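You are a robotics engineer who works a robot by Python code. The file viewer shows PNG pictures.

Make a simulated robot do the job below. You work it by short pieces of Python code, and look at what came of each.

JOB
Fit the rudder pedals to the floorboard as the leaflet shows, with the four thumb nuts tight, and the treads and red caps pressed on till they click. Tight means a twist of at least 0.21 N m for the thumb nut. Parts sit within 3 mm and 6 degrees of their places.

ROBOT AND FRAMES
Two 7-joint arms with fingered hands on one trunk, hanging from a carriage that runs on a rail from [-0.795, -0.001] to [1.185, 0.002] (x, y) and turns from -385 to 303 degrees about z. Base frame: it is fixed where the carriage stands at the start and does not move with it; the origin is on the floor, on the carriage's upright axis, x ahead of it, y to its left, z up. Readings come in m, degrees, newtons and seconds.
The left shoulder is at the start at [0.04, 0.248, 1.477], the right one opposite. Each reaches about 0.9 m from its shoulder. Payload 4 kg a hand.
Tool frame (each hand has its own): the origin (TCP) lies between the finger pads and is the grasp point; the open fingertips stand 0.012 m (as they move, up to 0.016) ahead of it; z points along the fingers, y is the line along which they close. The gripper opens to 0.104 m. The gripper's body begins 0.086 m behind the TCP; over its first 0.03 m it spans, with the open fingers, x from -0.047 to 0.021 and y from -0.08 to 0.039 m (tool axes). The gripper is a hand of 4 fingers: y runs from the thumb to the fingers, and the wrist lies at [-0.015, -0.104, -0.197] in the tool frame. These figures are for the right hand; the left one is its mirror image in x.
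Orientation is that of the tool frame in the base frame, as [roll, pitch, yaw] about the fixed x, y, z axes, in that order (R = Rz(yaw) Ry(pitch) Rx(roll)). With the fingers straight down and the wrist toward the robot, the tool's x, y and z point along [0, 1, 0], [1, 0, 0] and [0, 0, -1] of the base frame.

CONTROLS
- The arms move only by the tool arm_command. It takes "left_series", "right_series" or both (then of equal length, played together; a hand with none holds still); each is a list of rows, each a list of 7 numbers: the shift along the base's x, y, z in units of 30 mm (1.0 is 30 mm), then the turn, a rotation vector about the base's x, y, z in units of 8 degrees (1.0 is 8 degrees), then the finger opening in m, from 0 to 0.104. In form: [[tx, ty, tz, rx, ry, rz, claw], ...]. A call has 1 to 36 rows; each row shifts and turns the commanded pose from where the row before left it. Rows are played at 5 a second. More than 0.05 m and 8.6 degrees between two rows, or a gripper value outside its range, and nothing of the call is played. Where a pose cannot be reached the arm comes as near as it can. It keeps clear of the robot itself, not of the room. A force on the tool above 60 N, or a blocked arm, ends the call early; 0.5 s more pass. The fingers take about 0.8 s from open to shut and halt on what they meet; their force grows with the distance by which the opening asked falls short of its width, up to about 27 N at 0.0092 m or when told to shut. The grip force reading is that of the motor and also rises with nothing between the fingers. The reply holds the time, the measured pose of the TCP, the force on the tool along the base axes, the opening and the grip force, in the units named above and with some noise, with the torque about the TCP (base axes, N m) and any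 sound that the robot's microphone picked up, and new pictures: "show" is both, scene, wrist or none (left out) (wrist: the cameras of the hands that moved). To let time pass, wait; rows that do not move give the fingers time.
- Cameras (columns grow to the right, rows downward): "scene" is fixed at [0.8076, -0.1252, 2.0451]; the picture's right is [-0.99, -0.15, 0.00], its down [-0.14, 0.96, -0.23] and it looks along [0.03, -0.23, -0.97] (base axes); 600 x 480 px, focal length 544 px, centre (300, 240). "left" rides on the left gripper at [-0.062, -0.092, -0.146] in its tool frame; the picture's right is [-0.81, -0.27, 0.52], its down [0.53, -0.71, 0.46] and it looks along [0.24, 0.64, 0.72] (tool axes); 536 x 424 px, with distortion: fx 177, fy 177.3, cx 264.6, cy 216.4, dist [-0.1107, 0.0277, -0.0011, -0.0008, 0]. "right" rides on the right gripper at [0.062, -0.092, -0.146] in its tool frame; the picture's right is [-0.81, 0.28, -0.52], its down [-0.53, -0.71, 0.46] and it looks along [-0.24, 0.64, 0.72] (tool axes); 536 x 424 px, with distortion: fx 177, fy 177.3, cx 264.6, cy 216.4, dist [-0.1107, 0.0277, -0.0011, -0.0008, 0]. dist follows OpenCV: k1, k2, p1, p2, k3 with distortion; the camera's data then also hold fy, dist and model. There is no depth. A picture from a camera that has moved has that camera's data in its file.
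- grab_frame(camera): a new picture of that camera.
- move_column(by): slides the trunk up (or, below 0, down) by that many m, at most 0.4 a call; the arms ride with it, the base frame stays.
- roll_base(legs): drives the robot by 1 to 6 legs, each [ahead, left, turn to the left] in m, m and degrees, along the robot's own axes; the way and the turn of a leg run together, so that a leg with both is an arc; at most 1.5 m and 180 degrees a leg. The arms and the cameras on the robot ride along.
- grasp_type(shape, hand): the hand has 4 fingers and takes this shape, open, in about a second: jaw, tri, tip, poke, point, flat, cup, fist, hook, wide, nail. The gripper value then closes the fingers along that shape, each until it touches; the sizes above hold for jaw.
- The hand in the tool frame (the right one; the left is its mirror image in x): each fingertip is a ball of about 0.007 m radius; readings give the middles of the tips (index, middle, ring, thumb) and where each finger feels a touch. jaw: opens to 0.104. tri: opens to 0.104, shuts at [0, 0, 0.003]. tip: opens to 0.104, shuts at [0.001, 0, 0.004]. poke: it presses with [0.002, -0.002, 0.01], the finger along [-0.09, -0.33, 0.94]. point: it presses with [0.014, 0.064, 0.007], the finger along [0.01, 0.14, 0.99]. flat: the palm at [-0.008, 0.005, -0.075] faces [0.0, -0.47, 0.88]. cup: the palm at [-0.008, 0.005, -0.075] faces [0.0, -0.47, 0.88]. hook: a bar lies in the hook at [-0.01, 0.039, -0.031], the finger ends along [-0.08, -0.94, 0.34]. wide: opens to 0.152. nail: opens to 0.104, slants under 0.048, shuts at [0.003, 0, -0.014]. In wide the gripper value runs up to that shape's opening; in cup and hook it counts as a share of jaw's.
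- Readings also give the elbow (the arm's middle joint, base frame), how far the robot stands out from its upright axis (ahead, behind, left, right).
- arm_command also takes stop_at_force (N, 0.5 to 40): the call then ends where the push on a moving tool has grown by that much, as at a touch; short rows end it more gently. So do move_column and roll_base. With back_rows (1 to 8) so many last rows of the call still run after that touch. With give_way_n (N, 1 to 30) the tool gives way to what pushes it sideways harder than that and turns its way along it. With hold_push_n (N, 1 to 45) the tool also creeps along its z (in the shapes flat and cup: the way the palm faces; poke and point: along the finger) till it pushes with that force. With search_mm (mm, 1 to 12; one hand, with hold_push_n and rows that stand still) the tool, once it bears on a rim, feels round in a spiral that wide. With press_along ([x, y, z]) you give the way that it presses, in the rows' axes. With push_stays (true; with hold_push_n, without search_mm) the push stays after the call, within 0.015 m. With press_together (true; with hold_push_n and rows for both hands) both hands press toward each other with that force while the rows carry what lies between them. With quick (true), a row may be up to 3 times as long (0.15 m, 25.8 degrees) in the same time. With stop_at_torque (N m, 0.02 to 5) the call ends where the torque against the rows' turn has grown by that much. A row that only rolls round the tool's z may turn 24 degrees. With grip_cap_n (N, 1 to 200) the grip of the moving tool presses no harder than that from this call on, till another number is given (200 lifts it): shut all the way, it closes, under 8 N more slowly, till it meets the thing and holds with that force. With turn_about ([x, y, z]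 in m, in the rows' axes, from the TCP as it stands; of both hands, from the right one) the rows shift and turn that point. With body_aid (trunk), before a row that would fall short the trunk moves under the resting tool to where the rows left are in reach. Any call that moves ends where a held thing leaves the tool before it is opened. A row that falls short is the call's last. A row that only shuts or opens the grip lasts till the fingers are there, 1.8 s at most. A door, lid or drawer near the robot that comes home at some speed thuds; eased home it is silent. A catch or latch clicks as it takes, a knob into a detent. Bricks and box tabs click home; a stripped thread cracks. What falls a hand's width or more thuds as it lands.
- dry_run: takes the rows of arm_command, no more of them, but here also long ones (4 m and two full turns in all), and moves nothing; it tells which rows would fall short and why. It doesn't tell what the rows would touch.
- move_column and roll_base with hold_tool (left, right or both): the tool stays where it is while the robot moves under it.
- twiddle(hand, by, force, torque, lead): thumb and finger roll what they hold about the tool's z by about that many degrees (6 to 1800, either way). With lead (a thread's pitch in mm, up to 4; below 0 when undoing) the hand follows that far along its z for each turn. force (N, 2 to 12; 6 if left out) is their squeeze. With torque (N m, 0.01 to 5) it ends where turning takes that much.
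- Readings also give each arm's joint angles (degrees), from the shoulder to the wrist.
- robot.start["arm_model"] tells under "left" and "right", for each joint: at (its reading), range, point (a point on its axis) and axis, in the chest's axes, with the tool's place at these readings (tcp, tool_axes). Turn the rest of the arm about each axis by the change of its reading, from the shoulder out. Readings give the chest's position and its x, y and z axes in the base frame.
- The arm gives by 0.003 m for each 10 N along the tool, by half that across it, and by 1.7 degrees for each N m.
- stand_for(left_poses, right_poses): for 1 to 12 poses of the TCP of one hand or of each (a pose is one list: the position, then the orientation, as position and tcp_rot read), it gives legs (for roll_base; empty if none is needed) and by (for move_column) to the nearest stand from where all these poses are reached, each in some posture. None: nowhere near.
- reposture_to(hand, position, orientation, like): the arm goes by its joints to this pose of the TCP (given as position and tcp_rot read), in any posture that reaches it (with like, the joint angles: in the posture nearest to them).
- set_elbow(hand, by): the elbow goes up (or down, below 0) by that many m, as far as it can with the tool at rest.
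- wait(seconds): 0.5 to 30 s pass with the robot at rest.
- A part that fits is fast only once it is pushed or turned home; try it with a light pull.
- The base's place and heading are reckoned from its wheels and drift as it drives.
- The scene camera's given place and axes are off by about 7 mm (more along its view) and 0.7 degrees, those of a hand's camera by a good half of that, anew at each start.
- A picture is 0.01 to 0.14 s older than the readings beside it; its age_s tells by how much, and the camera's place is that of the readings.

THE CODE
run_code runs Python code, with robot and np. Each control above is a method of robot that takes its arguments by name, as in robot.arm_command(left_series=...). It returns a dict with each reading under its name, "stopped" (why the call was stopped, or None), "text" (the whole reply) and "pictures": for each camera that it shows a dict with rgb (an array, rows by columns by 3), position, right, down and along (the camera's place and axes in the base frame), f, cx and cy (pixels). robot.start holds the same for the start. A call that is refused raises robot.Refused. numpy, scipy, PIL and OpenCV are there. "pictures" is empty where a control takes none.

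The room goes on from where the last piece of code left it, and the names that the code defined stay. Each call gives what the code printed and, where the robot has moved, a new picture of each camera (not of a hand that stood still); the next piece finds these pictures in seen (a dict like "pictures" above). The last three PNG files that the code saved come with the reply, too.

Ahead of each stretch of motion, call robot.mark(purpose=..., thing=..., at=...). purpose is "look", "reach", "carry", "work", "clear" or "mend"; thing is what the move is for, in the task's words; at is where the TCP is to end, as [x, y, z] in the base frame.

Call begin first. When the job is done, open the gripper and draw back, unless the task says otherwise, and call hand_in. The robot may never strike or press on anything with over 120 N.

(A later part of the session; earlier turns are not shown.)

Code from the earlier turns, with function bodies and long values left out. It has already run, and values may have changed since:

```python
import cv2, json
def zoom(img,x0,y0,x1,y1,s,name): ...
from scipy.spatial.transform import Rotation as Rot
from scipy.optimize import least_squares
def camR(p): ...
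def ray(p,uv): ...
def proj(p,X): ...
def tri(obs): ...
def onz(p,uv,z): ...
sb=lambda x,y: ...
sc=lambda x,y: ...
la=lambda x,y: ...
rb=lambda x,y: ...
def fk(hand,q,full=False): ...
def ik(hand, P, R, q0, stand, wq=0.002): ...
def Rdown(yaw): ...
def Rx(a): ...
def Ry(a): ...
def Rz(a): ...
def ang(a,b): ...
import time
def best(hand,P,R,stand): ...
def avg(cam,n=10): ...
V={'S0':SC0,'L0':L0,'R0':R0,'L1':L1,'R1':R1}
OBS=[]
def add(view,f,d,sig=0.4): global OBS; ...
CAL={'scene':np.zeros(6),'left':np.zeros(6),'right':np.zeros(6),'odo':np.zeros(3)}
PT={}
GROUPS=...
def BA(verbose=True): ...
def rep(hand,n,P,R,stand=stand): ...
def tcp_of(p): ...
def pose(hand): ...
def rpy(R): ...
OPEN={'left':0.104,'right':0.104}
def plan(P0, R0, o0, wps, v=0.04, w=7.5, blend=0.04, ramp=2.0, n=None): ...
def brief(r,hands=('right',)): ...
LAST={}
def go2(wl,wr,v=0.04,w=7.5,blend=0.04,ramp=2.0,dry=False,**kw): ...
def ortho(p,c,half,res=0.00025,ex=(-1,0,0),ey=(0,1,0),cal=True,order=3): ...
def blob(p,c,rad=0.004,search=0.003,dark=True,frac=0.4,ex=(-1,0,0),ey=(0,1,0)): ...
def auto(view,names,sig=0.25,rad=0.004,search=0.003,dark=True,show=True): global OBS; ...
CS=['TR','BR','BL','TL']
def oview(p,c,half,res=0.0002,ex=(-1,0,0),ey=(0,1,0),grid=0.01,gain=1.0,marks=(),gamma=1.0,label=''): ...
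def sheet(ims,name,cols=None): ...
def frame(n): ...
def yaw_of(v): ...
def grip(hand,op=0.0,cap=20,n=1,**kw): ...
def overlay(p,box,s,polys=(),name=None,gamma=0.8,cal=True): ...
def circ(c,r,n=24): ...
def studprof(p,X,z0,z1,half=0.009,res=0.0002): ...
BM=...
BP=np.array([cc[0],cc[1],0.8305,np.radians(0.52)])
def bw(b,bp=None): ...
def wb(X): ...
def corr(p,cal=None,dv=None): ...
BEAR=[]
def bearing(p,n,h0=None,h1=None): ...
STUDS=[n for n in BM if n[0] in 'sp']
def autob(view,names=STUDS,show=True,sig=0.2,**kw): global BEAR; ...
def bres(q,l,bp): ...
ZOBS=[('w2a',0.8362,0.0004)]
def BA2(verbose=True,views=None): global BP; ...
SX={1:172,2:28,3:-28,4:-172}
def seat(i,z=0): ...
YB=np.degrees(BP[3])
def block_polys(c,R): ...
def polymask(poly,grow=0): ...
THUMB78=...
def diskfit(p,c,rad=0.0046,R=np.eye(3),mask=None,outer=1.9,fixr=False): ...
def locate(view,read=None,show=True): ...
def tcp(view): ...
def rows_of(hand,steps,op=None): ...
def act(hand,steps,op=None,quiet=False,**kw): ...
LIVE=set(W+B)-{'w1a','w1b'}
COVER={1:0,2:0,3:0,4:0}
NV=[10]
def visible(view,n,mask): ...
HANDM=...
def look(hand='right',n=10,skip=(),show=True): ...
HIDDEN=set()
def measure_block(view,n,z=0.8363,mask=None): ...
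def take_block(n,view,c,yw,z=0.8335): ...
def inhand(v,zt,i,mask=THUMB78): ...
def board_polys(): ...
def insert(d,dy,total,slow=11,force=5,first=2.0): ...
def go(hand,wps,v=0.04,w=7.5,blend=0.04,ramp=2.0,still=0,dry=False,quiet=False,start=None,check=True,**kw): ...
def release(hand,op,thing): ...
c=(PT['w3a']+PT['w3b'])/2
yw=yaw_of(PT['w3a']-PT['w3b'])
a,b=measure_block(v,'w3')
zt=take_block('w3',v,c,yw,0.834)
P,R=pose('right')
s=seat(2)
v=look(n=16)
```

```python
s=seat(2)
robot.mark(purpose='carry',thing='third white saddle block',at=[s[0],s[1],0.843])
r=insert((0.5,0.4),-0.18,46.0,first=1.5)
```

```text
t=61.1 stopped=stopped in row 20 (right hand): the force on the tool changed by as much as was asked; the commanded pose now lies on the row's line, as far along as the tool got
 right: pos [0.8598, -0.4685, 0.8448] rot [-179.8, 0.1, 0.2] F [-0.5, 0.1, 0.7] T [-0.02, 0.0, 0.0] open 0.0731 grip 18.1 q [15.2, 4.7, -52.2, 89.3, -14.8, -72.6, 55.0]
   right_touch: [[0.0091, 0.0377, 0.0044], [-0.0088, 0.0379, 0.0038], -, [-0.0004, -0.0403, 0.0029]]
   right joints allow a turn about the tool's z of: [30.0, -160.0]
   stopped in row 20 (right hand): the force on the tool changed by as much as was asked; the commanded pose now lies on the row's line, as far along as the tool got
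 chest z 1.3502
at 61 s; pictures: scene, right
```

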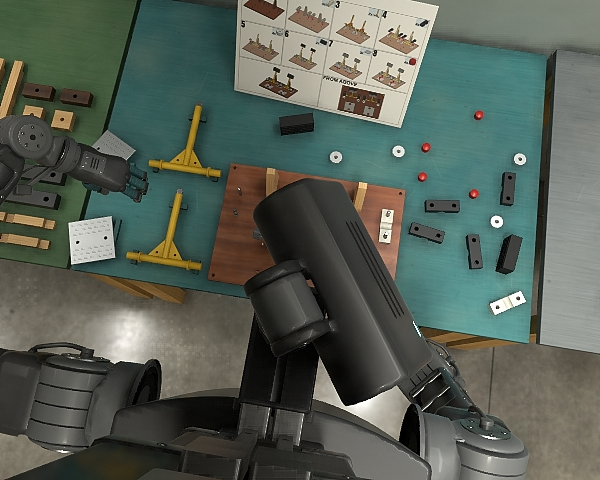

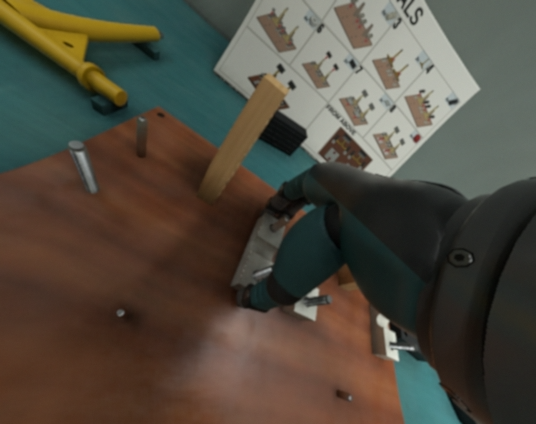

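```python
COVER[2]=1
release('right',0.088,'third white saddle block')
c=(PT['w4a']+PT['w4b'])/2; yw=yaw_of(PT['w4a']-PT['w4b']); P,R=pose('right'); print(c,yw)
robot.mark(purpose='reach',thing='fourth white saddle block',at=[c[0],c[1],0.8335])
r=go('right',[([P[0],P[1],0.90],None,None),([0.85,-0.40,0.903],None,None),([0.66,-0.37,0.90],Rdown(-10),None),([c[0]+0.04,c[1],0.885],Rdown(yw),None),([c[0],c[1],0.865],None,None)],v=0.04,blend=0.025)
v=look(skip=['w4a','w4b']); a,b=measure_block(v,'w4',mask=THUMB78); print(np.linalg.norm(a-b),(a+b)/2,yaw_of(a-b),tcp(v)[0])
sheet([oview(V[v],c,(0.06,0.06),0.0002,gamma=0.7,marks=[PT['w4a'],PT['w4b']])],'a.png')
```

```text
released [0.8596, -0.4674, 0.8444] 0.0881 [-0.3, 0.1, -0.3] []
[ 0.3675 -0.3414  0.8362] -58.062596676231486
t=66.3 stopped=None
 right: pos [0.3665, -0.3408, 0.8641] rot [179.6, 0.0, -58.3] F [-0.3, 0.1, 0.5] T [-0.02, 0.0, 0.0] open 0.0881 grip 0.0 q [-31.2, 44.7, 0.2, 119.7, -0.2, -76.4, 86.1]
   right joints allow a turn about the tool's z of: [60.0, -70.0]
 chest z 1.35
R15 dv [ 2.26 -0.33  0.25] [-0.02 -0.02  0.06] sd [0.27 0.31 0.35] res {'b3b': [0.2, -0.3], 'b3a': [-0.4, 0.1], 'b4b': [-0.1, 0.0], 'b4a': [-0.1, -0.0]} {}
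w4a [-0.1 -0.4] [  8.53 -62.39   0.08]
w4b [-0.2 -0.3] [  9.01 -80.     0.03]
0.051949698578660795 [ 0.3674 -0.3418  0.8363] -57.887606736718155 [ 0.3682 -0.3424  0.8643]
at 66 s; pictures: scene, right, a.png
```

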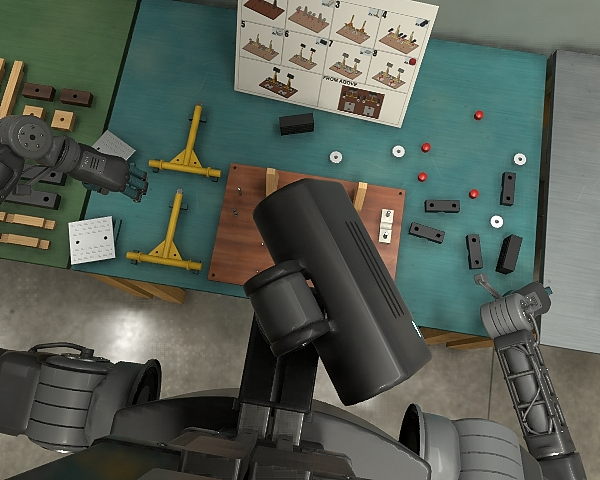

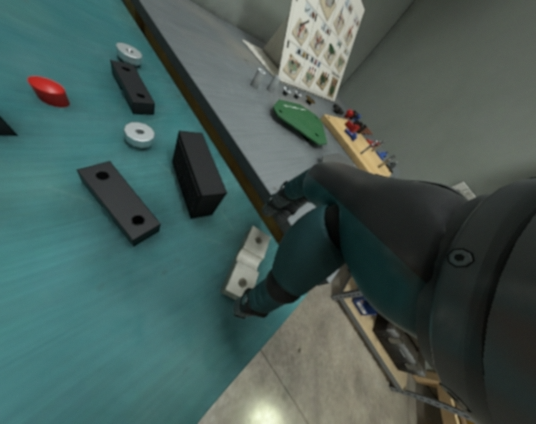

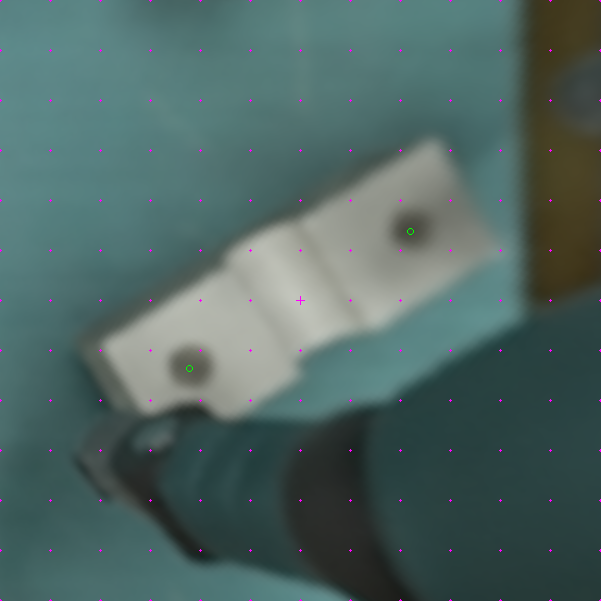

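```python
zt=take_block('w4',v,(a+b)/2,-58.0,0.834); print(zt)
P,R=pose('right'); s=seat(1)
robot.mark(purpose='carry',thing='fourth white saddle block',at=[s[0],s[1],0.844])
r=go('right',[(P+[0.025,0,0.055],None,None),([0.68,-0.375,0.905],Rdown(-5),None),([0.93,-0.395,0.905],Rdown(YB),None),([s[0],-0.41,0.903],None,None),([s[0],s[1],0.900],None,None),([s[0],s[1],0.890],None,None)],v=0.04,blend=0.03)
v=look(n=16); d,dy,h=inhand(v,zt+0.0003,1)
overlay(V[v],(100,130,470,424),4,board_polys(),'b.png')
```

```text
t=68.0 stopped=None
 right: pos [0.3664, -0.3415, 0.8341] rot [-179.8, -0.1, -58.3] F [0.2, -1.5, 0.0] T [0.0, 0.0, -0.03] open 0.0881 grip 0.0 q [-29.4, 42.7, -2.4, 114.8, -2.2, -72.8, 86.5]
   right joints allow a turn about the tool's z of: [190.0, -70.0]
 chest z 1.35
t=69.1 stopped=None
 right: pos [0.3661, -0.3415, 0.8344] rot [-179.9, -0.1, -58.3] F [-0.9, -0.1, 0.3] T [0.01, 0.01, 0.0] open 0.0755 grip 17.7 q [-29.5, 42.7, -2.4, 114.9, -2.2, -72.8, 86.5]
   left_mean force: [0.17, -0.08, -0.18]
   right_mean force: [0.14, -0.33, -0.04]
   right_touch: [[0.008, 0.0395, 0.0039], [-0.0088, 0.039, 0.0043], -, [-0.0006, -0.0391, 0.002]]
   right joints allow a turn about the tool's z of: [190.0, -70.0]
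 chest z 1.35
[[0.0071, 0.0432, 0.0039], [-0.0086, 0.0433, 0.0038], [-0.0252, -0.0062, -0.0602], [-0.0003, -0.0443, 0.0035]]
0.0019000000000000128
t=73.8 stopped=None
 right: pos [1.0035, -0.4693, 0.8906] rot [-179.7, -0.1, 0.2] F [1.0, 0.6, -0.2] T [0.02, 0.01, 0.01] open 0.0744 grip 18.3 q [38.0, -9.9, -74.1, 70.2, -1.4, -79.8, 74.4]
   right_touch: [[0.0092, 0.0385, 0.0039], [-0.0085, 0.0391, 0.0043], -, [-0.0001, -0.0384, 0.0034]]
   right joints allow a turn about the tool's z of: [10.0, -130.0]
 chest z 1.3502
R16 dv [-0.28  0.31 -0.86] [ 0.02 -0.   -0.02] sd [0.36 0.4  0.49] res {'TL': [-0.2, 0.3]} {'pinR1': -0.9, 'pinL1': 3.3}
in tool [([-0.56, 26.39, -2.2], [8.5, -66.25, 0.04]), ([-0.37, -25.41, -2.2], [8.76, -102.74, 0.02])] spacing 51.79
holes on board [171.02 -69.07  61.87] [171.13 -17.28  62.21] -> shift [0.92 0.98] turn 0.11 tcp [ 1.0038 -0.4691  0.8902] [-179.63   -0.06    0.3 ]
at 74 s; pictures: scene, right, a.png, b.png
```

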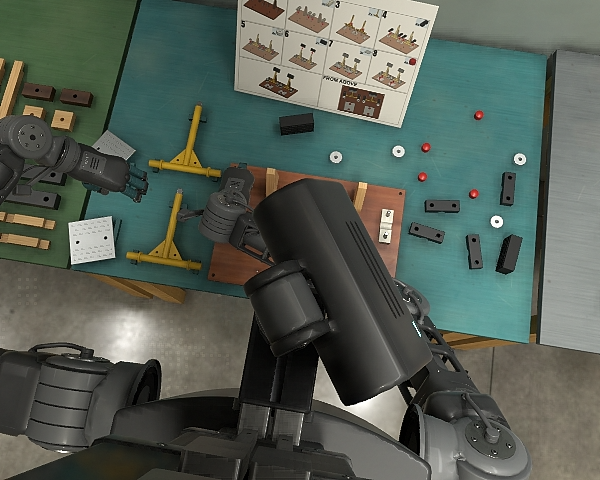

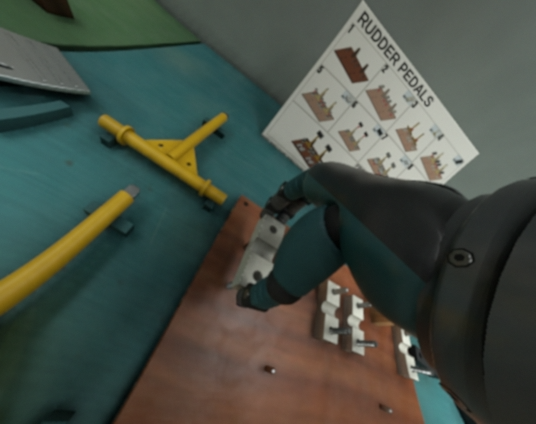

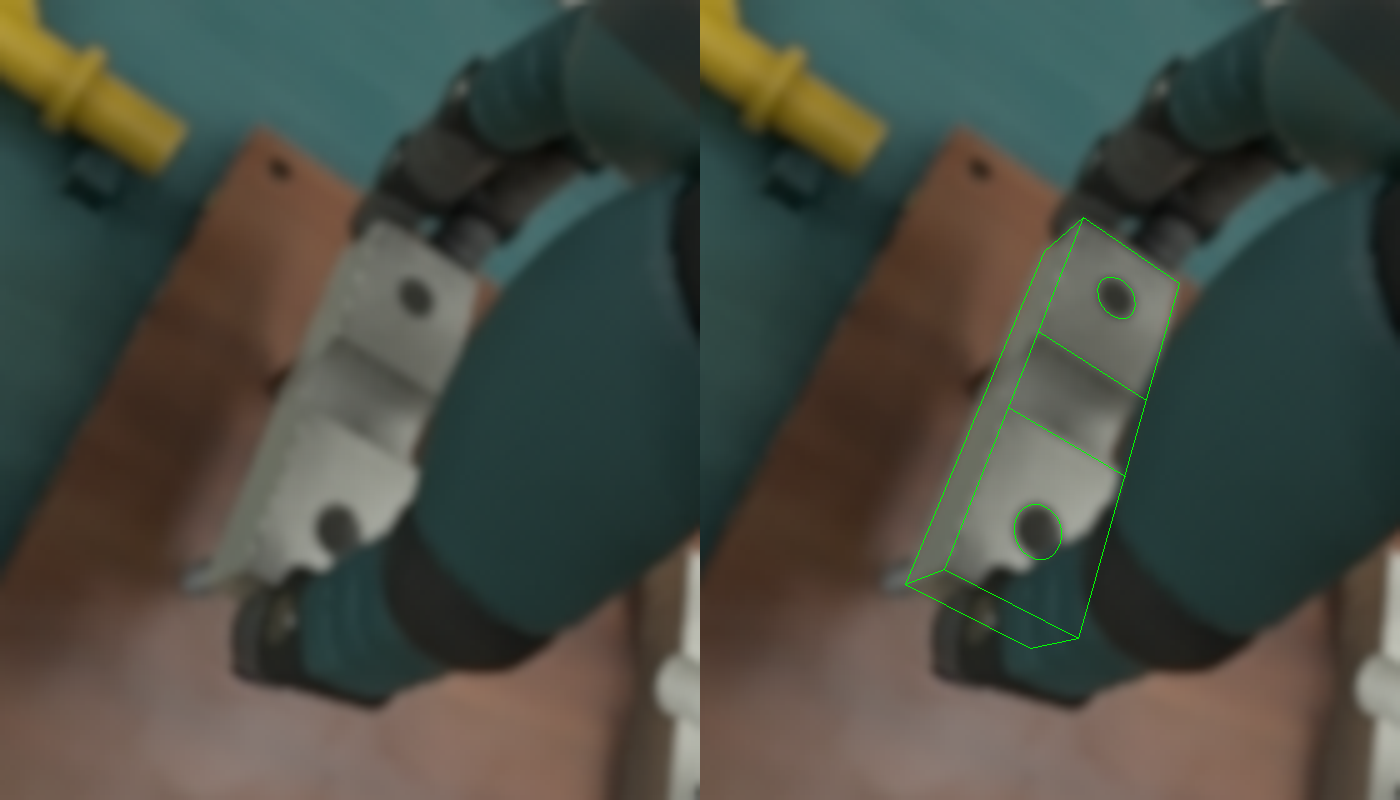

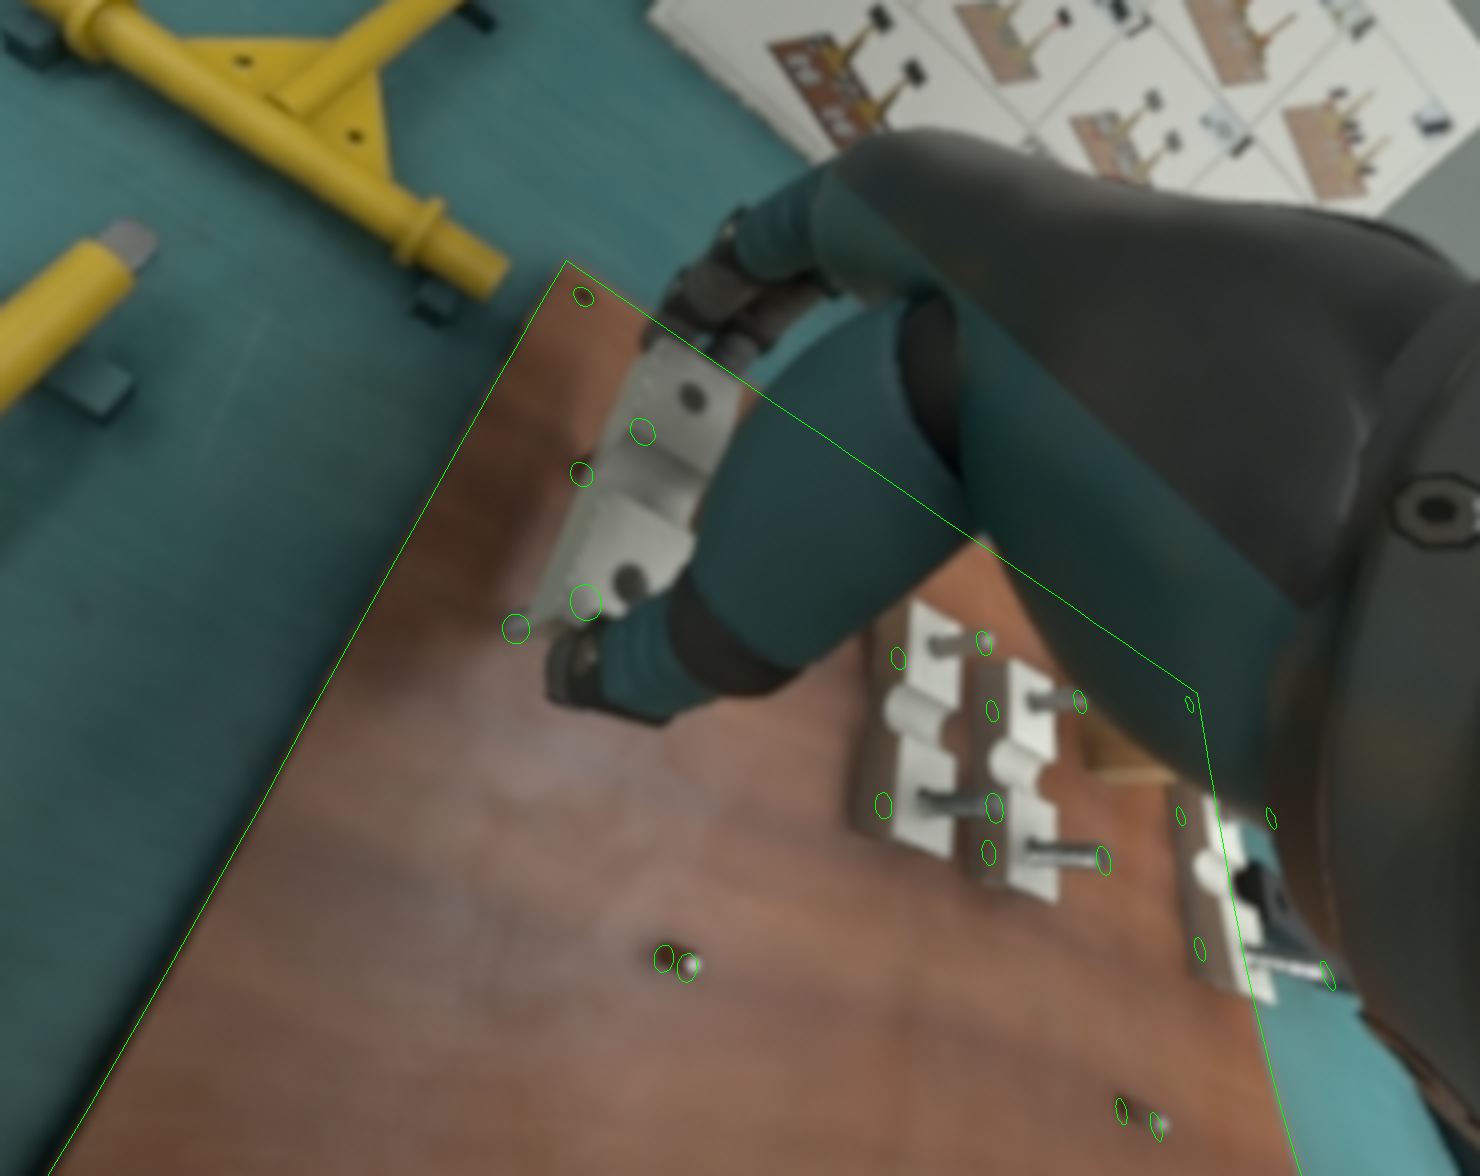

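```python
# board edge observations (silhouette of the top face against the bench), as 1-D constraints
EDGE=[]; HALF=np.array([210.,141.])
def edge_pt(side,t,half=None):
    h=HALF if half is None else half
    return {'L':[h[0],t,0],'R':[-h[0],t,0],'T':[t,-h[1],0],'B':[t,h[1],0]}[side]
def autoe(view,show=True,occ=()):
    global EDGE
    EDGE=[o for o in EDGE if o[0]!=view]; p=V[view]; q=corr(p); cb=wb(q['position']); out=[]
    for side,nrm,ts in (('L',(1,0),np.arange(-125,126,25)),('R',(-1,0),np.arange(-125,126,25)),('T',(0,-1),np.arange(-190,191,25)),('B',(0,1),np.arange(-190,191,25))):
        if (cb[:2]-np.array(edge_pt(side,0))[:2])@np.array(nrm)>0: continue   # the side face shows: skip
        ms=[]
        for t in ts:
            X=bw(edge_pt(side,t)); dist=np.linalg.norm(X-q['position'])
            if (X-q['position'])@q['along']<0.06 or (p['cam']!='scene' and dist>0.5): continue
            uv=proj(q,X)
            if not(10<uv[0]<p['rgb'].shape[1]-10 and 10<uv[1]<p['rgb'].shape[0]-10): continue
            if p['cam']!='scene' and HANDM[p['cam']][int(uv[1]),int(uv[0])]: continue
            n3=bw([nrm[0]*1000,nrm[1]*1000,0])-BP[:3]; t3=np.cross([0,0,1],n3)
            tt=proj(q,X+0.001*t3)-uv; tt/=np.linalg.norm(tt); nn=np.array([-tt[1],tt[0]]); sc_=(proj(q,X+0.001*n3)-uv)@nn
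            if sc_<0: nn=-nn; sc_=-sc_
            s_=np.arange(-6,6.01,0.25); a_=np.arange(-3,3.1,1.0)
            g=(uv[None,None]+s_[None,:,None]*nn+a_[:,None,None]*tt).astype(np.float32)
            im=cv2.remap(np.asarray(p['rgb'],np.float32),g[...,0]-0.5,g[...,1]-0.5,cv2.INTER_CUBIC).mean(0)
            ch=im[:,0]-im[:,1]; A,Bv=ch[:8].mean(),ch[-8:].mean()
            if not(A>12 and Bv<-8 and ch[:8].std()<0.06*(A-Bv) and ch[-8:].std()<0.06*(A-Bv)): continue
            m=-6.125+np.clip((ch-Bv)/(A-Bv),0,1).sum()*0.25
            EDGE.append((view,side,uv+m*nn,0.3,t,nn)); ms.append(round(m/sc_,1))
        if ms: out.append(f"{side}:{[float(m) for m in ms]}")
    if show: print(view,' '.join(out))
def eres(q,l,bp,half):
    X=bw([edge_pt(o[1],o[4],half) for o in l],bp)
    return ((np.atleast_2d(proj(q,X))-np.array([o[2] for o in l]))*np.array([o[5] for o in l])).sum(1)
for vv in V: autoe(vv)
```

```text
S0 L:[0.5, -0.2, 0.1, 0.1, 0.1, 0.1, -0.1, 0.1, 0.2, -0.1, 0.3] R:[0.4, 0.1, -0.3, -0.3, -0.0, 0.2, 0.2, 0.1, 0.2, 0.3, 0.7] T:[1.2, 1.0, 1.0, 2.3, 1.3, 1.1, 1.0, 1.3, 1.1, 1.2, 1.2, 1.3, 3.2, 1.2, 1.1, 0.7]
L0 
R0 
L1 B:[1.8]
R1 
L2 L:[2.0, -0.3, -0.5, -0.3, -0.4, -0.4] R:[0.0, -0.0, -0.3, -0.1, -0.1, -0.1, 0.0, 0.2, 0.0, 0.1, 0.1] T:[0.9, 0.7, 0.9, 1.1, 1.3, 0.8, 1.3] B:[1.6, 1.4, 1.4, 1.5, 1.4, 1.4, 1.4, 1.6, 1.5, 1.3, 1.2, 1.2]
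R2 
L3 B:[1.9, 1.9, 1.9, 2.0]
R3 R:[0.3, 0.1, 0.1, 0.0, 0.3, 0.1, 0.1, 0.1, 0.2, 0.4, 0.9] T:[1.3, 1.5, 1.1, 1.2, 0.5, 1.3, 1.1, 1.1, 1.0, 0.5, 1.7] B:[1.6, 1.4, 1.3, 1.3]
R4 R:[0.1, 0.1, 0.1, -0.0, 0.1, -0.0, 0.0, 0.1, 0.2, 0.2, 0.3] T:[0.8, 1.4, 0.8, 0.9, 0.9, 1.0]
R5 R:[0.3, 0.1, 0.2, -0.1, 0.1, -0.0, -0.0, 0.1, 0.0, 0.2, 0.2] T:[0.6, 1.0, 0.8, 0.8, 0.9, 1.2]
R6 T:[0.4, 2.3, 0.6, 0.7, 0.4, 0.7, 1.0, 0.9, 0.4]
R7 T:[0.5, 2.4, 1.4, 1.1, 0.6, 1.4, 1.5]
R8 T:[0.2, 2.1, 0.5, 0.4, -0.4, 0.6, 0.5]
R9 R:[-0.2, -0.4, -0.5] T:[1.4, 1.3, 1.4, 1.4, 1.2, 1.4, 1.5, 1.4, 1.4, 1.8]
R10 R:[-0.3, -0.4] T:[1.6, 1.5, 1.5, 1.2, 1.2, 1.2, 1.3, 1.1, 1.1, 1.4]
R11 T:[1.2, 0.8, 3.1, 1.0, 1.4, 1.0, 0.8]
R12 L:[-0.6, -1.0, -0.8] R:[-1.0, -1.0, -1.2] T:[1.4, 1.4, 1.2, 1.1, 0.8, 0.9]
R13 T:[0.2, 0.5, 3.2, 1.0]
R14 L:[-0.5, -0.5, -0.6, -0.6, -0.6, -0.6] R:[-1.0, -0.9, -1.1] T:[1.3, 1.3, 1.2, 1.4, 0.9]
R15 
R16 R:[-0.7, -0.4]
at 74 s; pictures: none, as the robot has not moved
```

```python
from scipy.sparse import lil_matrix
FS={'scene':0.0,'left':0.0,'right':0.0}
def corr(p,cal=None,dv=None,fs=None):
    cal=cal or CAL
    c=cal[p['cam']]; R=camR(p); pos=np.array(p['position'])+R@c[:3]; R=R@Rot.from_rotvec(c[3:]).as_matrix()
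    if p.get('epoch',1)==0 and p['cam']!='scene':
        o=cal['odo']; Ro=Rot.from_rotvec([0,0,o[2]]).as_matrix(); pos=Ro@pos+np.array([o[0],o[1],0]); R=Ro@R
    dv=p.get('dv') if dv is None else dv
    if dv is not None: pos=pos+dv[:3]; R=Rot.from_rotvec(dv[3:]).as_matrix()@R
    q={k:p[k] for k in p if k not in('position','right','down','along')}
    k=1+(fs or FS)[p['cam']]; q['f']=p['f']*k
    if 'fy' in p: q['fy']=p['fy']*k
    q['position']=pos; q['right'],q['down'],q['along']=R.T
    return q
READ={'R3':[0.5638,-0.3739,0.9001],'R4':[0.5601,-0.3767,0.8466],'R5':[0.5594,-0.3766,0.8461],'R6':[0.5536,-0.3263,0.8638],'R7':[0.5486,-0.327,0.8319],'R8':[0.5512,-0.3255,0.8335],'R9':[0.6598,-0.4707,0.8908],'R10':[0.6599,-0.47,0.8442],'R11':[0.5103,-0.3956,0.8685],'R12':[0.8031,-0.4698,0.8914],'R13':[0.46,-0.3206,0.8647],'R14':[0.8588,-0.4695,0.889],'R15':[0.3665,-0.3408,0.8641],'R16':[1.0035,-0.4693,0.8906]}
GROUPS.append(['pAg1','pAg2','pBg1','pBg2'])
def BA3(views=None,fprior=0.003,verbose=True):
    global BP,HALF
    views=views or sorted({o[0] for o in OBS}|{o[0] for o in BEAR}|{o[0] for o in EDGE})
    obs=[o for o in OBS if o[0] in views and not(o[1] in STUDS)]
    names=sorted({o[1] for o in obs if o[1] not in BM and sum(1 for q in obs if q[1]==o[1])>=2})
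    for n in names:
        if n not in PT: PT[n]=tri([(corr(V[o[0]]),o[2]) for o in obs if o[1]==n])[0]
    alln=names+CS; idx={n:i for i,n in enumerate(alln)}
    hv=[v for v in views if V[v]['cam']!='scene']; vi={v:i for i,v in enumerate(hv)}
    byv={v:[o for o in obs if o[0]==v and o[1] in idx] for v in views}; bb={v:[o for o in BEAR if o[0]==v] for v in views}; ee={v:[o for o in EDGE if o[0]==v] for v in views}
    pre={v:(np.array([idx[o[1]] for o in l],int),np.array([o[2] for o in l]),np.array([o[3] for o in l])[:,None]) for v,l in byv.items() if l}
    T0={v:tcp_of(V[v])[0] for v in hv}
    n0=30; n1=n0+6*len(hv)
    def unpack(x): return {'scene':x[:6],'left':x[6:12],'right':x[12:18],'odo':x[18:21]},x[21:25],x[25:27]*1000,dict(zip(['scene','left','right'],x[27:30])),x[n0:n1].reshape(-1,6),x[n1:].reshape(-1,3)
    def res(x,rep=False,pat=False):
        cal,bp,half,fs,dv,X=unpack(x); X=np.r_[X,bw([BM[n] for n in CS],bp)]; out=[]; dep=[]
        for v in views:
            d_=dv[vi[v]] if v in vi else np.zeros(6)
            q=corr(V[v],cal,d_,fs); e=np.zeros((1,2)); eb=np.zeros(1); ed=np.zeros(1)
            base=list(range(n0))+(list(range(n0+6*vi[v],n0+6*vi[v]+6)) if v in vi else [])
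            if v in pre:
                ii,uv,sg=pre[v]; e=np.atleast_2d(proj(q,X[ii]))-uv; out.append((e/sg).ravel())
                if pat:
                    for i in ii: dep+=[base+(list(range(n1+3*i,n1+3*i+3)) if i<len(names) else [])]*2
            if bb[v]: eb=bres(q,bb[v],bp); out.append(eb/np.array([o[3] for o in bb[v]])); dep+=[base]*len(eb)
            if ee[v]: ed=eres(q,ee[v],bp,half); out.append(ed/0.3); dep+=[base]*len(ed)
            if v in vi:
                out.append(d_/np.array([.0008]*3+[.0008]*3)); dep+=[base]*6
                if v in READ: out.append((T0[v]+d_[:3]-READ[v])/0.0006); dep+=[base]*3
            if rep: print(v,'pt %.2f bear %.2f edge %.2f'%(np.sqrt((e**2).mean()),np.sqrt((eb**2).mean()),np.sqrt((ed**2).mean())),'dv',np.round(d_[:3]*1000,1),np.round(np.degrees(d_[3:]),2),'vs read',np.round((T0[v]+d_[:3]-READ[v])*1000,1) if v in READ else '',[(o[1],e[j].round(1).tolist()) for j,o in enumerate(byv[v]) if np.abs(e[j]).max()>2.5*o[3]],[(o[1],float(round(eb[j],1))) for j,o in enumerate(bb[v]) if abs(eb[j])>2.5*o[3]])
        pr=np.array([.004,.004,.01]+[.01]*3)
        out+= [cal['scene']/np.array([.007,.007,.015,.015,.015,.015]),cal['left']/pr,cal['right']/pr,cal['odo']/np.array([.008,.004,.005]),x[27:30]/fprior]; dep+=[list(range(n0))]*24
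        for g in GROUPS:
            ii=[idx[n] for n in g if n in names]
            if len(ii)>1: out.append(np.diff(X[ii,2])/0.0002); dep+=[[n1+3*a+2,n1+3*b+2] for a,b in zip(ii[:-1],ii[1:])]
        for n,z,s in ZOBS: out.append(np.array([(X[idx[n],2]-z)/s])); dep.append([n1+3*idx[n]+2])
        return dep if pat else np.concatenate(out)
    x0=np.r_[CAL['scene'],CAL['left'],CAL['right'],CAL['odo'],BP,HALF/1000,[FS[k] for k in ('scene','left','right')],np.concatenate([V[v].get('dv',np.zeros(6)) for v in hv]),np.array([PT[n] for n in names]).ravel()]
    dep=res(x0,pat=True); Sp=np.zeros((len(dep),len(x0)),bool)
    for i,d_ in enumerate(dep): Sp[i,d_]=True
    groups=[[i] for i in range(n0)]+[list(range(n0+k,n1,6)) for k in range(6)]+[list(range(n1+k,len(x0),3)) for k in range(2)]+[list(range(n1+2+3*k,len(x0),6)) for k in range(2)]
    zc=[c_ for g in groups[-2:] for c_ in g]; groups=groups[:-2]
    for c_ in zc:
        for g in groups[n0+8:]:
            if not (Sp[:,g].any(1)&Sp[:,c_]).any(): g.append(c_); break
        else: groups.append([c_])
    x=x0.copy()
    for it in range(6):
        r0=res(x); J=np.zeros(Sp.shape)
        for g in groups:
            y=x.copy(); y[g]+=1e-6; d_=(res(y)-r0)/1e-6
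            for c_ in g: J[Sp[:,c_],c_]=d_[Sp[:,c_]]
        w_=1/(1+(r0/2.5)**2); H=J.T@(J*w_[:,None]); x=x-np.linalg.solve(H+1e-3*np.eye(len(x)),J.T@(w_*r0))
    cal,bp,half,fs,dv,X=unpack(x); CAL.update(cal); BP=bp.copy(); HALF=half; FS.update(fs)
    for v in hv: V[v]['dv']=dv[vi[v]]
    for n in names: PT[n]=X[idx[n]]
    for n in BM: PT[n]=bw(BM[n])
    sd=np.sqrt(np.diag(np.linalg.inv(H)))
    if verbose: res(x,True)
    for i,k in enumerate(['scene','left','right']): print(k,np.round(CAL[k][:3]*1000,1),np.round(np.degrees(CAL[k][3:]),2),'sd',np.round(sd[6*i:6*i+3]*1000,1),np.round(np.degrees(sd[6*i+3:6*i+6]),2),'f',round(FS[k],4),sd[27+i].round(4))
    print('odo',CAL['odo'],'board',BP[:3],np.degrees(BP[3]).round(2),'sd',sd[21:25]*1000,'half',HALF)
HALF=np.array([210.,142.3])
BEAR=[o for o in BEAR if not(o[0]=='R16' and o[1]=='pinL1')]
for vv in ('S0','L1','R16'): auto(vv,['pAg1','pAg2']+(['pBg1','pBg2'] if vv!='R16' else []),0.25,rad=0.0025,search=0.004)
auto('R15',['w4a','w4b'],0.25); autob('R10',['s3f','s3b','s2b'])
t=time.time(); BA3(); print(time.time()-t)
```

```text
S0 pAg1:[-0.4  0.1] d5.4 q0.07; pAg2:[0.1 0.3] d5.4 q0.07; pBg1:[-0.2 -0.2] d5.2 q0.05; pBg2:[ 0.  -0.1] d5.1 q0.03
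L1 pAg1:[-0.1  0.9] d6.1 q0.22 BAD; pAg2:[-0.1  1.9] d6.2 q0.20; pBg1:[0.3 0.3] d5.7 q0.10; pBg2:[0.1 0.2] d5.7 q0.09
R16 pAg1:[-0.4 -1.4] d5.3 q0.06; pAg2:[ 0.  -2.7] d5.4 q0.06
R15 w4a:[-0.1 -0.4] d8.6 q0.10; w4b:[-0.2 -0.7] d8.8 q0.11
R10 s3f:-0.7(w7.9) s3b:-0.7(w8.0) s2b:-0.8(w7.8)
L0 pt 0.28 bear 0.13 edge 0.00 dv [-0.2  0.3 -0.1] [ 0.01  0.01 -0.01] vs read  [] []
L1 pt 0.13 bear 0.00 edge 0.25 dv [-0.1  0.4  0.4] [-0.    0.01 -0.02] vs read  [] []
L2 pt 0.05 bear 0.00 edge 0.16 dv [-0.4  0.2 -0.5] [ 0.01 -0.    0.01] vs read  [] []
L3 pt 0.09 bear 0.11 edge 0.16 dv [-1.  -0.2  0.1] [-0.    0.02  0.01] vs read  [] []
R0 pt 0.11 bear 0.03 edge 0.00 dv [ 0.2 -0.3 -0.2] [-0.01  0.01  0.  ] vs read  [] []
R1 pt 0.08 bear 0.11 edge 0.00 dv [-0.1 -0.4 -0.2] [-0.    0.   -0.04] vs read  [] []
R10 pt 0.00 bear 0.05 edge 0.08 dv [-0.1  0.5  0.3] [ 0.   -0.01  0.02] vs read [0.3 0.5 0.9] [] []
R11 pt 0.08 bear 0.18 edge 0.24 dv [-0.3 -0.3 -0.4] [ 0.01 -0.02  0.01] vs read [ 0.1  0.4 -0.6] [] []
R12 pt 0.14 bear 0.44 edge 0.14 dv [-0.1 -0.3  0.9] [ 0.01 -0.02  0.02] vs read [1.6 0.2 0.4] [] []
R13 pt 0.06 bear 0.00 edge 0.33 dv [-1.6 -0.3 -0.6] [-0.01  0.01 -0.01] vs read [0.2 0.3 0.7] [] []
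R14 pt 0.18 bear 0.25 edge 0.09 dv [-0.3  0.2 -0.8] [ 0.02  0.01 -0.01] vs read [-0.4 -0.4  0.5] [] []
R15 pt 0.10 bear 0.00 edge 0.00 dv [0.8 1.1 0.4] [ 0.01 -0.01  0.01] vs read [ 0.2 -0.1  0.4] [] []
R16 pt 0.07 bear 0.01 edge 0.07 dv [-0.5  0.3 -0.8] [ 0.01 -0.   -0.  ] vs read [ 0.   0.2 -0.3] [] []
R2 pt 0.11 bear 0.16 edge 0.00 dv [0.1 0.5 0. ] [0.01 0.   0.07] vs read  [] []
R3 pt 0.11 bear 0.32 edge 0.22 dv [-0.3 -0.   1. ] [ 0.    0.01 -0.05] vs read [ 0.3  0.1 -0.1] [] [('pinR2', -0.8)]
R4 pt 0.09 bear 0.22 edge 0.10 dv [-0.2  0.3 -0. ] [-0.    0.   -0.06] vs read [-0.1 -0.3  0. ] [] []
R5 pt 0.08 bear 0.20 edge 0.10 dv [ 0.1 -0.6  0.1] [-0.02 -0.01  0.04] vs read [ 0.4 -0.5 -0.4] [] []
R6 pt 0.10 bear 0.24 edge 0.14 dv [-0.8  0.6  0.3] [-0.02  0.02  0.01] vs read [-0.5 -0.7  0. ] [] []
R7 pt 0.15 bear 0.25 edge 0.15 dv [ 0.5  0.9 -0. ] [ 0.01 -0.   -0.01] vs read [ 0.8  0.1 -0.5] [] []
R8 pt 0.16 bear 0.36 edge 0.18 dv [-1.  -0.9 -0.4] [-0.02 -0.02 -0.02] vs read [ 0.7 -0.1 -0.3] [] [('pinR2', -0.7)]
R9 pt 0.07 bear 0.10 edge 0.10 dv [-0.2 -0.3  0.1] [0.   0.02 0.02] vs read [-0.1 -0.5 -0.2] [] []
S0 pt 0.07 bear 0.00 edge 0.18 dv [0. 0. 0.] [0. 0. 0.] vs read  [] []
scene [-3.8  3.2 -2.5] [ 0.04  0.22 -0.79] sd [2.1 2.4 3.6] [0.11 0.09 0.04] f -0.0004 0.0029
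left [0.2 2.3 0.2] [-0.05  0.26  0.12] sd [0.9 0.8 0.9] [0.07 0.09 0.05] f 0.0005 0.001
right [-0.7  1.3 15. ] [-0.28  0.04 -0.54] sd [0.5 0.5 0.5] [0.04 0.04 0.04] f -0.0015 0.0008
odo [0.0005 0.0005 0.0002] board [ 0.8317 -0.426   0.83  ] 0.09 sd [0.4649 0.4693 0.4789 0.7454] half [210.0918 142.4289]
2.36368465423584
at 74 s; pictures: none, as the robot has not moved
```

```python
YB=np.degrees(BP[3])
def locate(view,read=None,show=True):
    p=V[view]; pts=[o for o in OBS if o[0]==view and o[1] in PT]; bb=[o for o in BEAR if o[0]==view]; ee=[o for o in EDGE if o[0]==view]
    P0=tcp_of(p)[0]
    if read is not None: READ[view]=list(read)
    def f(dv,full=False):
        q=corr(p,None,dv); out=[dv/np.array([.0008]*3+[.0006]*3)]; e=np.zeros((0,2)); eb=np.zeros(0); ed=np.zeros(1)
        if read is not None: out.append((P0+dv[:3]-np.array(read))/0.0006)
        if pts: e=np.atleast_2d(proj(q,[PT[o[1]] for o in pts]))-np.array([o[2] for o in pts]); out.append((e/np.array([[o[3]] for o in pts])).ravel())
        if bb: eb=bres(q,bb,BP); out.append(eb/np.array([o[3] for o in bb]))
        if ee: ed=eres(q,ee,BP,HALF); out.append(ed/0.3)
        return (e,eb,ed) if full else np.concatenate(out)
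    s=least_squares(f,np.zeros(6),loss='cauchy',f_scale=2,x_scale=0.001); p['dv']=s.x
    sd=np.sqrt(np.diag(np.linalg.pinv(s.jac.T@s.jac)))
    e,eb,ed=f(s.x,True)
    if show: print(view,'dv',np.round(s.x[:3]*1000,2),np.round(np.degrees(s.x[3:]),2),'sd',np.round(sd[:3]*1000,2),'res',{o[1]:e[j].round(1).tolist() for j,o in enumerate(pts)},{o[1]:float(eb[j].round(1)) for j,o in enumerate(bb)},'edges',len(ee),np.sqrt((ed**2).mean()).round(2))
def look(hand='right',n=10,skip=(),show=True):
    NV[0]+=1; name=hand[0].upper()+str(NV[0]); V[name]=avg(hand,n)
    q=corr(V[name]); ok=lambda k:k not in skip and k not in HIDDEN and visible(name,k,HANDM[hand]) and np.linalg.norm(PT[k]-q['position'])<0.42
    auto(name,[k for k in list(LIVE)+CS if k[0]!='p' and ok(k)],0.25,show=False)
    auto(name,[k for k in LIVE if k[0]=='p' and ok(k)],0.25,rad=0.0025,show=False)
    for k in STUDS:
        if not ok(k): continue
        hd=np.linalg.norm((PT[k]-q['position'])[:2])
        if k[0]=='s':
            cv_=COVER[int(k[1])]
            if cv_==0 and hd>0.05: autob(name,[k],False,0.3)
        elif hd>0.08: autob(name,[k],False,0.5)
    autoe(name,False)
    locate(name,LAST['r'][hand+'_position'],show)
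    return name
LIVE|={'pAg1','pAg2','pBg1','pBg2'}
for vv,z_,i in (('R9',0.0031,4),('R12',0.0041,3),('R14',0.0041,2),('R16',0.0021,1)): d,dy,h=inhand(vv,z_,i)
overlay(V[v],(100,130,470,424),4,board_polys(),'b.png')
```

```text
in tool [([-0.5, 25.61, -3.1], [8.75, -52.6, 0.1]), ([-0.21, -26.62, -3.1], [8.63, -26.89, 0.07])] spacing 52.23
holes on board [-172.54  -70.56   63.59] [-172.25  -18.33   63.68] -> shift [0.4  2.25] turn 0.32 tcp [ 0.6597 -0.4712  0.8906] [-179.91    0.01    0.08]
in tool [([0.77, 24.74, -4.1], [8.46, -56.93, 0.07]), ([0.64, -26.97, -4.1], [8.88, -57.16, 0.09])] spacing 51.71
holes on board [-26.13 -68.36  65.71] [-26.76 -16.65  65.92] -> shift [-1.56  0.31] turn -0.7 tcp [ 0.8047 -0.4696  0.8918] [-179.77   -0.1     0.64]
in tool [([0.87, 24.64, -4.1], [8.4, -57.69, 0.06]), ([0.75, -26.98, -4.1], [8.74, -63.3, 0.08])] spacing 51.62
holes on board [ 27.6  -68.64  63.47] [ 27.34 -17.02  63.72] -> shift [0.53 0.63] turn -0.29 tcp [ 0.8584 -0.4699  0.8895] [-179.73    0.19    0.25]
in tool [([-0.81, 24.96, -2.1], [8.51, -66.24, 0.04]), ([-0.58, -26.86, -2.1], [8.77, -102.74, 0.02])] spacing 51.82
holes on board [171.03 -68.42  62.17] [171.06 -16.59  62.5 ] -> shift [0.96 0.31] turn 0.03 tcp [ 1.0035 -0.4691  0.8903] [-179.63   -0.06    0.31]
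at 74 s; pictures: a.png, b.png
```

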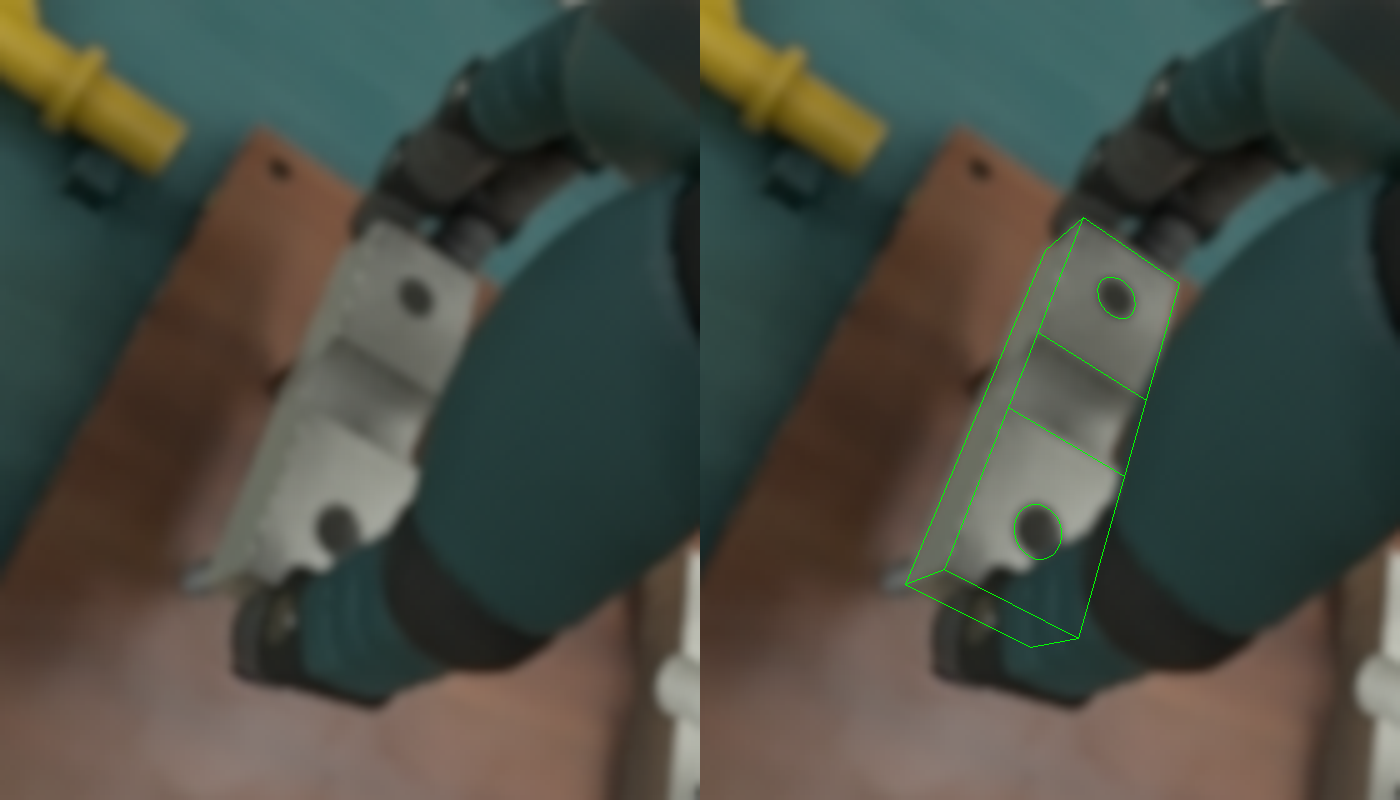

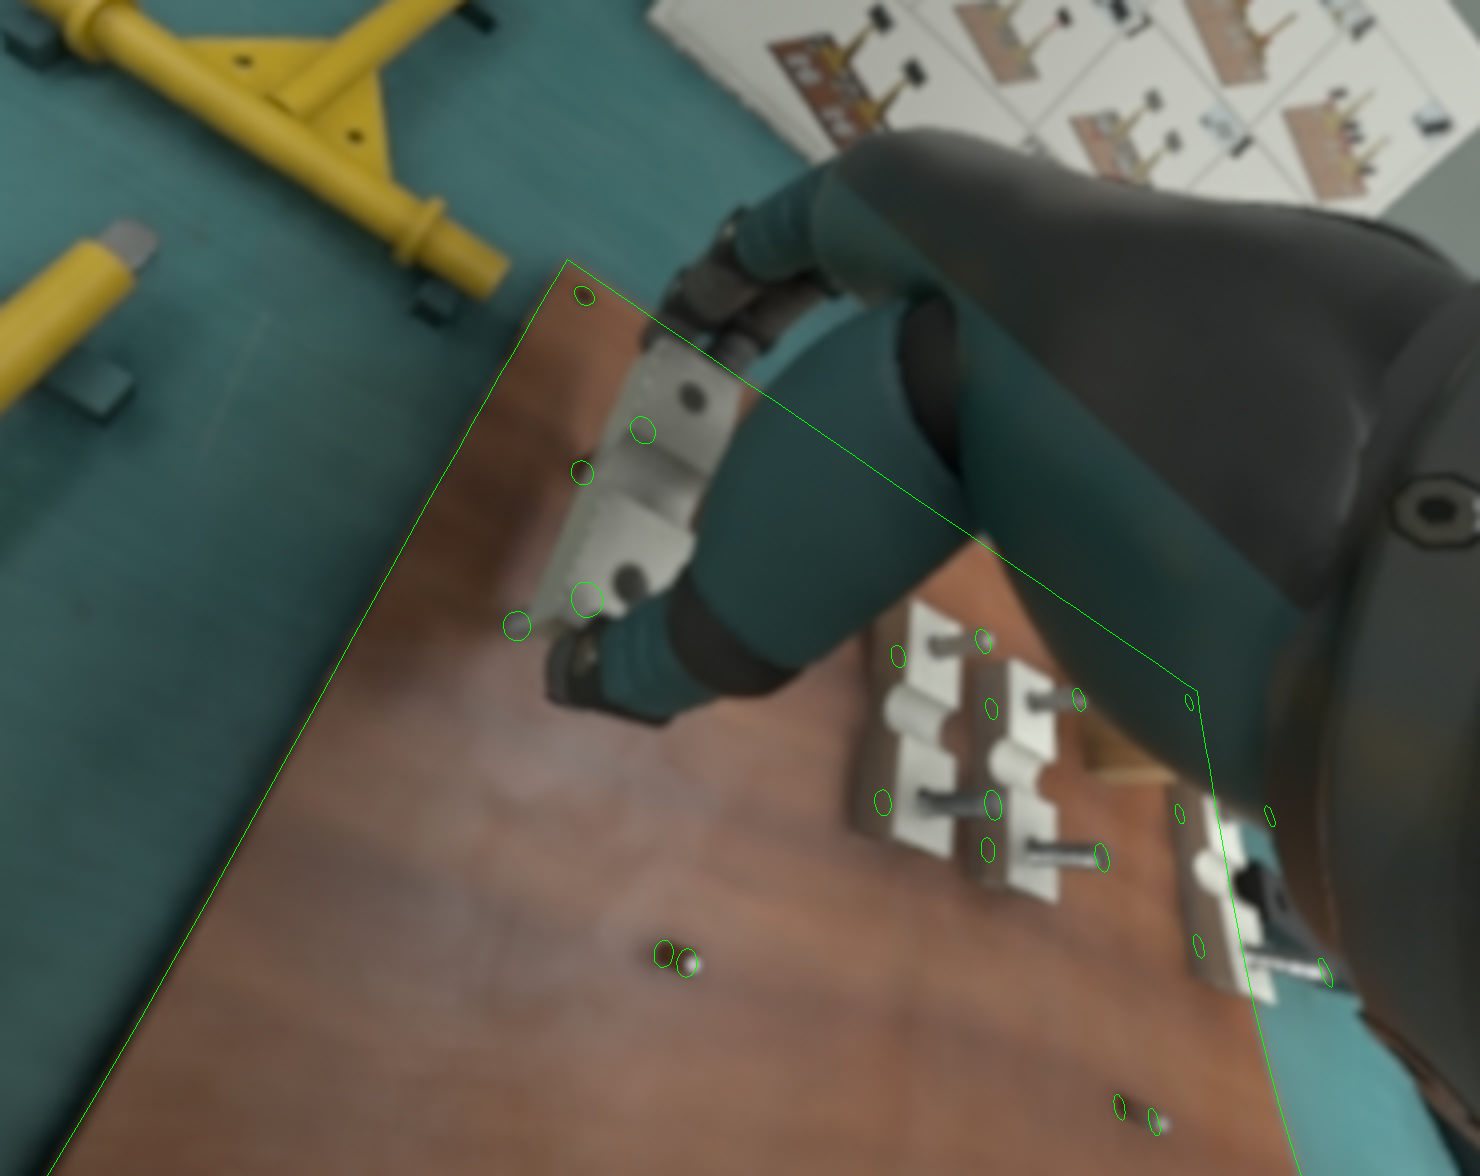

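```python
s=seat(1)
robot.mark(purpose='carry',thing='fourth white saddle block',at=[s[0],s[1],0.845])
r=insert((1.1,0.55),0.0,45.0,first=1.2)
```

```text
t=78.4 stopped=stopped in row 20 (right hand): the force on the tool changed by as much as was asked; the commanded pose now lies on the row's line, as far along as the tool got
 right: pos [1.006, -0.4684, 0.8465] rot [-180.0, 0.0, 0.2] F [-0.5, -0.5, 1.9] T [-0.05, -0.01, 0.01] open 0.0737 grip 17.2 q [45.4, -10.5, -88.2, 62.4, 8.5, -73.1, 85.5]
   right_touch: [[0.0094, 0.0394, 0.0041], [-0.0081, 0.0386, 0.0046], -, [-0.0005, -0.039, 0.003]]
   right joints allow a turn about the tool's z of: [20.0, -70.0]
   stopped in row 20 (right hand): the force on the tool changed by as much as was asked; the commanded pose now lies on the row's line, as far along as the tool got
 chest z 1.3501
at 78 s; pictures: scene, right
```

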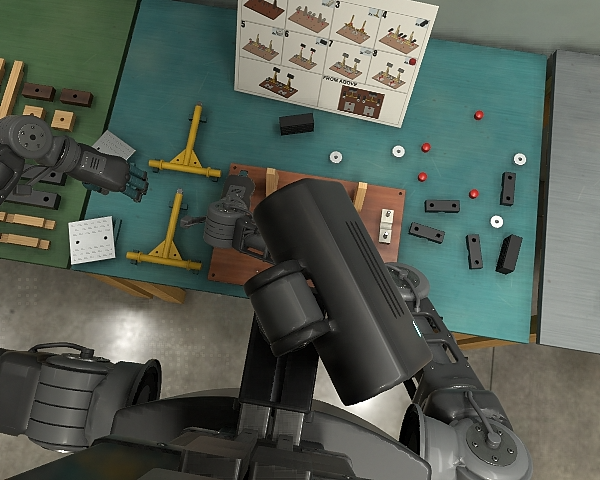

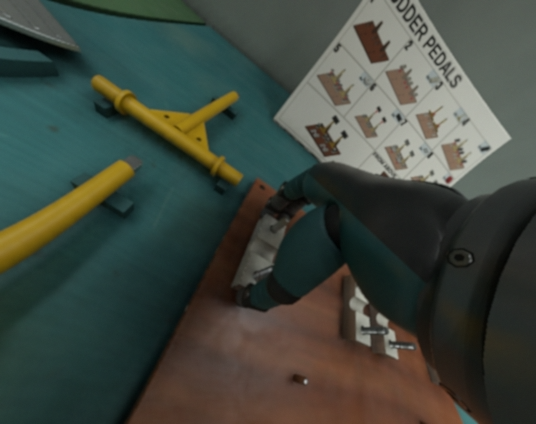

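```python
COVER[1]=1
v17=look(n=12)
c=np.array([1.1435,-0.385,0.8385])
sheet([oview(V[vv],c,(0.10,0.11),0.00025,label=vv) for vv in ('S0','L3')],'a.png')
c=np.array([1.1455,-0.61,0.8385])
sheet([oview(V[vv],c,(0.10,0.11),0.00025,label=vv,gamma=0.8) for vv in ('S0',v17)],'b.png')
LC={}
LC['BL']=tri([(corr(V['S0']),(225+55/6,543/6)),(corr(V['L0']),la(678,333)),(corr(V['R1']),(457/5,40+122/5))])
LC['BR']=tri([(corr(V['S0']),(225+1055/6,768/6)),(corr(V['L1']),(310+97/6,120+460/6)),(corr(V['R1']),(957/5,40+508/5))])
LC['TR']=tri([(corr(V['S0']),(225+1283/6,40/6)),(corr(V['R1']),(1195/5,40+131/5)),(corr(V['L2']),(254,68.5))])
print(LC)
ex=LC['BR'][0]-LC['BL'][0]; wd=np.linalg.norm(ex); ex/=wd; ey=LC['BR'][0]-LC['TR'][0]; ey-=ex*(ex@ey); ht=np.linalg.norm(ey); ey/=ht
LEAF=((LC['BL'][0]+LC['TR'][0])/2,(wd/2,ht/2),ex,ey); print(LEAF)
sheet([oview(V[vv],LEAF[0],LEAF[1],0.0005,ex,ey,grid=0,label=vv) for vv in ('S0','R14','L2',v17)],'c.png',2)
```

```text
R17 dv [ 0.28  0.14 -0.04] [0. 0. 0.] sd [0.29 0.42 0.41] res {'pAg2': [-0.1, 0.1], 'pAg1': [0.1, 0.1]} {'pinL1': 3.7} edges 0 0.0
{'BL': (array([ 1.0711, -0.7588,  0.8229]), [array([ 0.1, -0.2]), array([-0.2, -0.1]), array([0.1, 0.3])]), 'BR': (array([ 0.6526, -0.7257,  0.8242]), [array([-0.2, -0. ]), array([ 0.1, -0. ]), array([ 0., -0.])]), 'TR': (array([ 0.6412, -0.8749,  1.0838]), [array([-0. ,  0.1]), array([-0. ,  0.1]), array([-0.1, -0.1])])}
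(array([ 0.8561, -0.8169,  0.9533]), (np.float64(0.20992371370625423), np.float64(0.14982637447753203)), array([-0.9969,  0.0789,  0.0031]), array([ 0.0368,  0.4981, -0.8664]))
at 78 s; pictures: a.png, b.png, c.png
```

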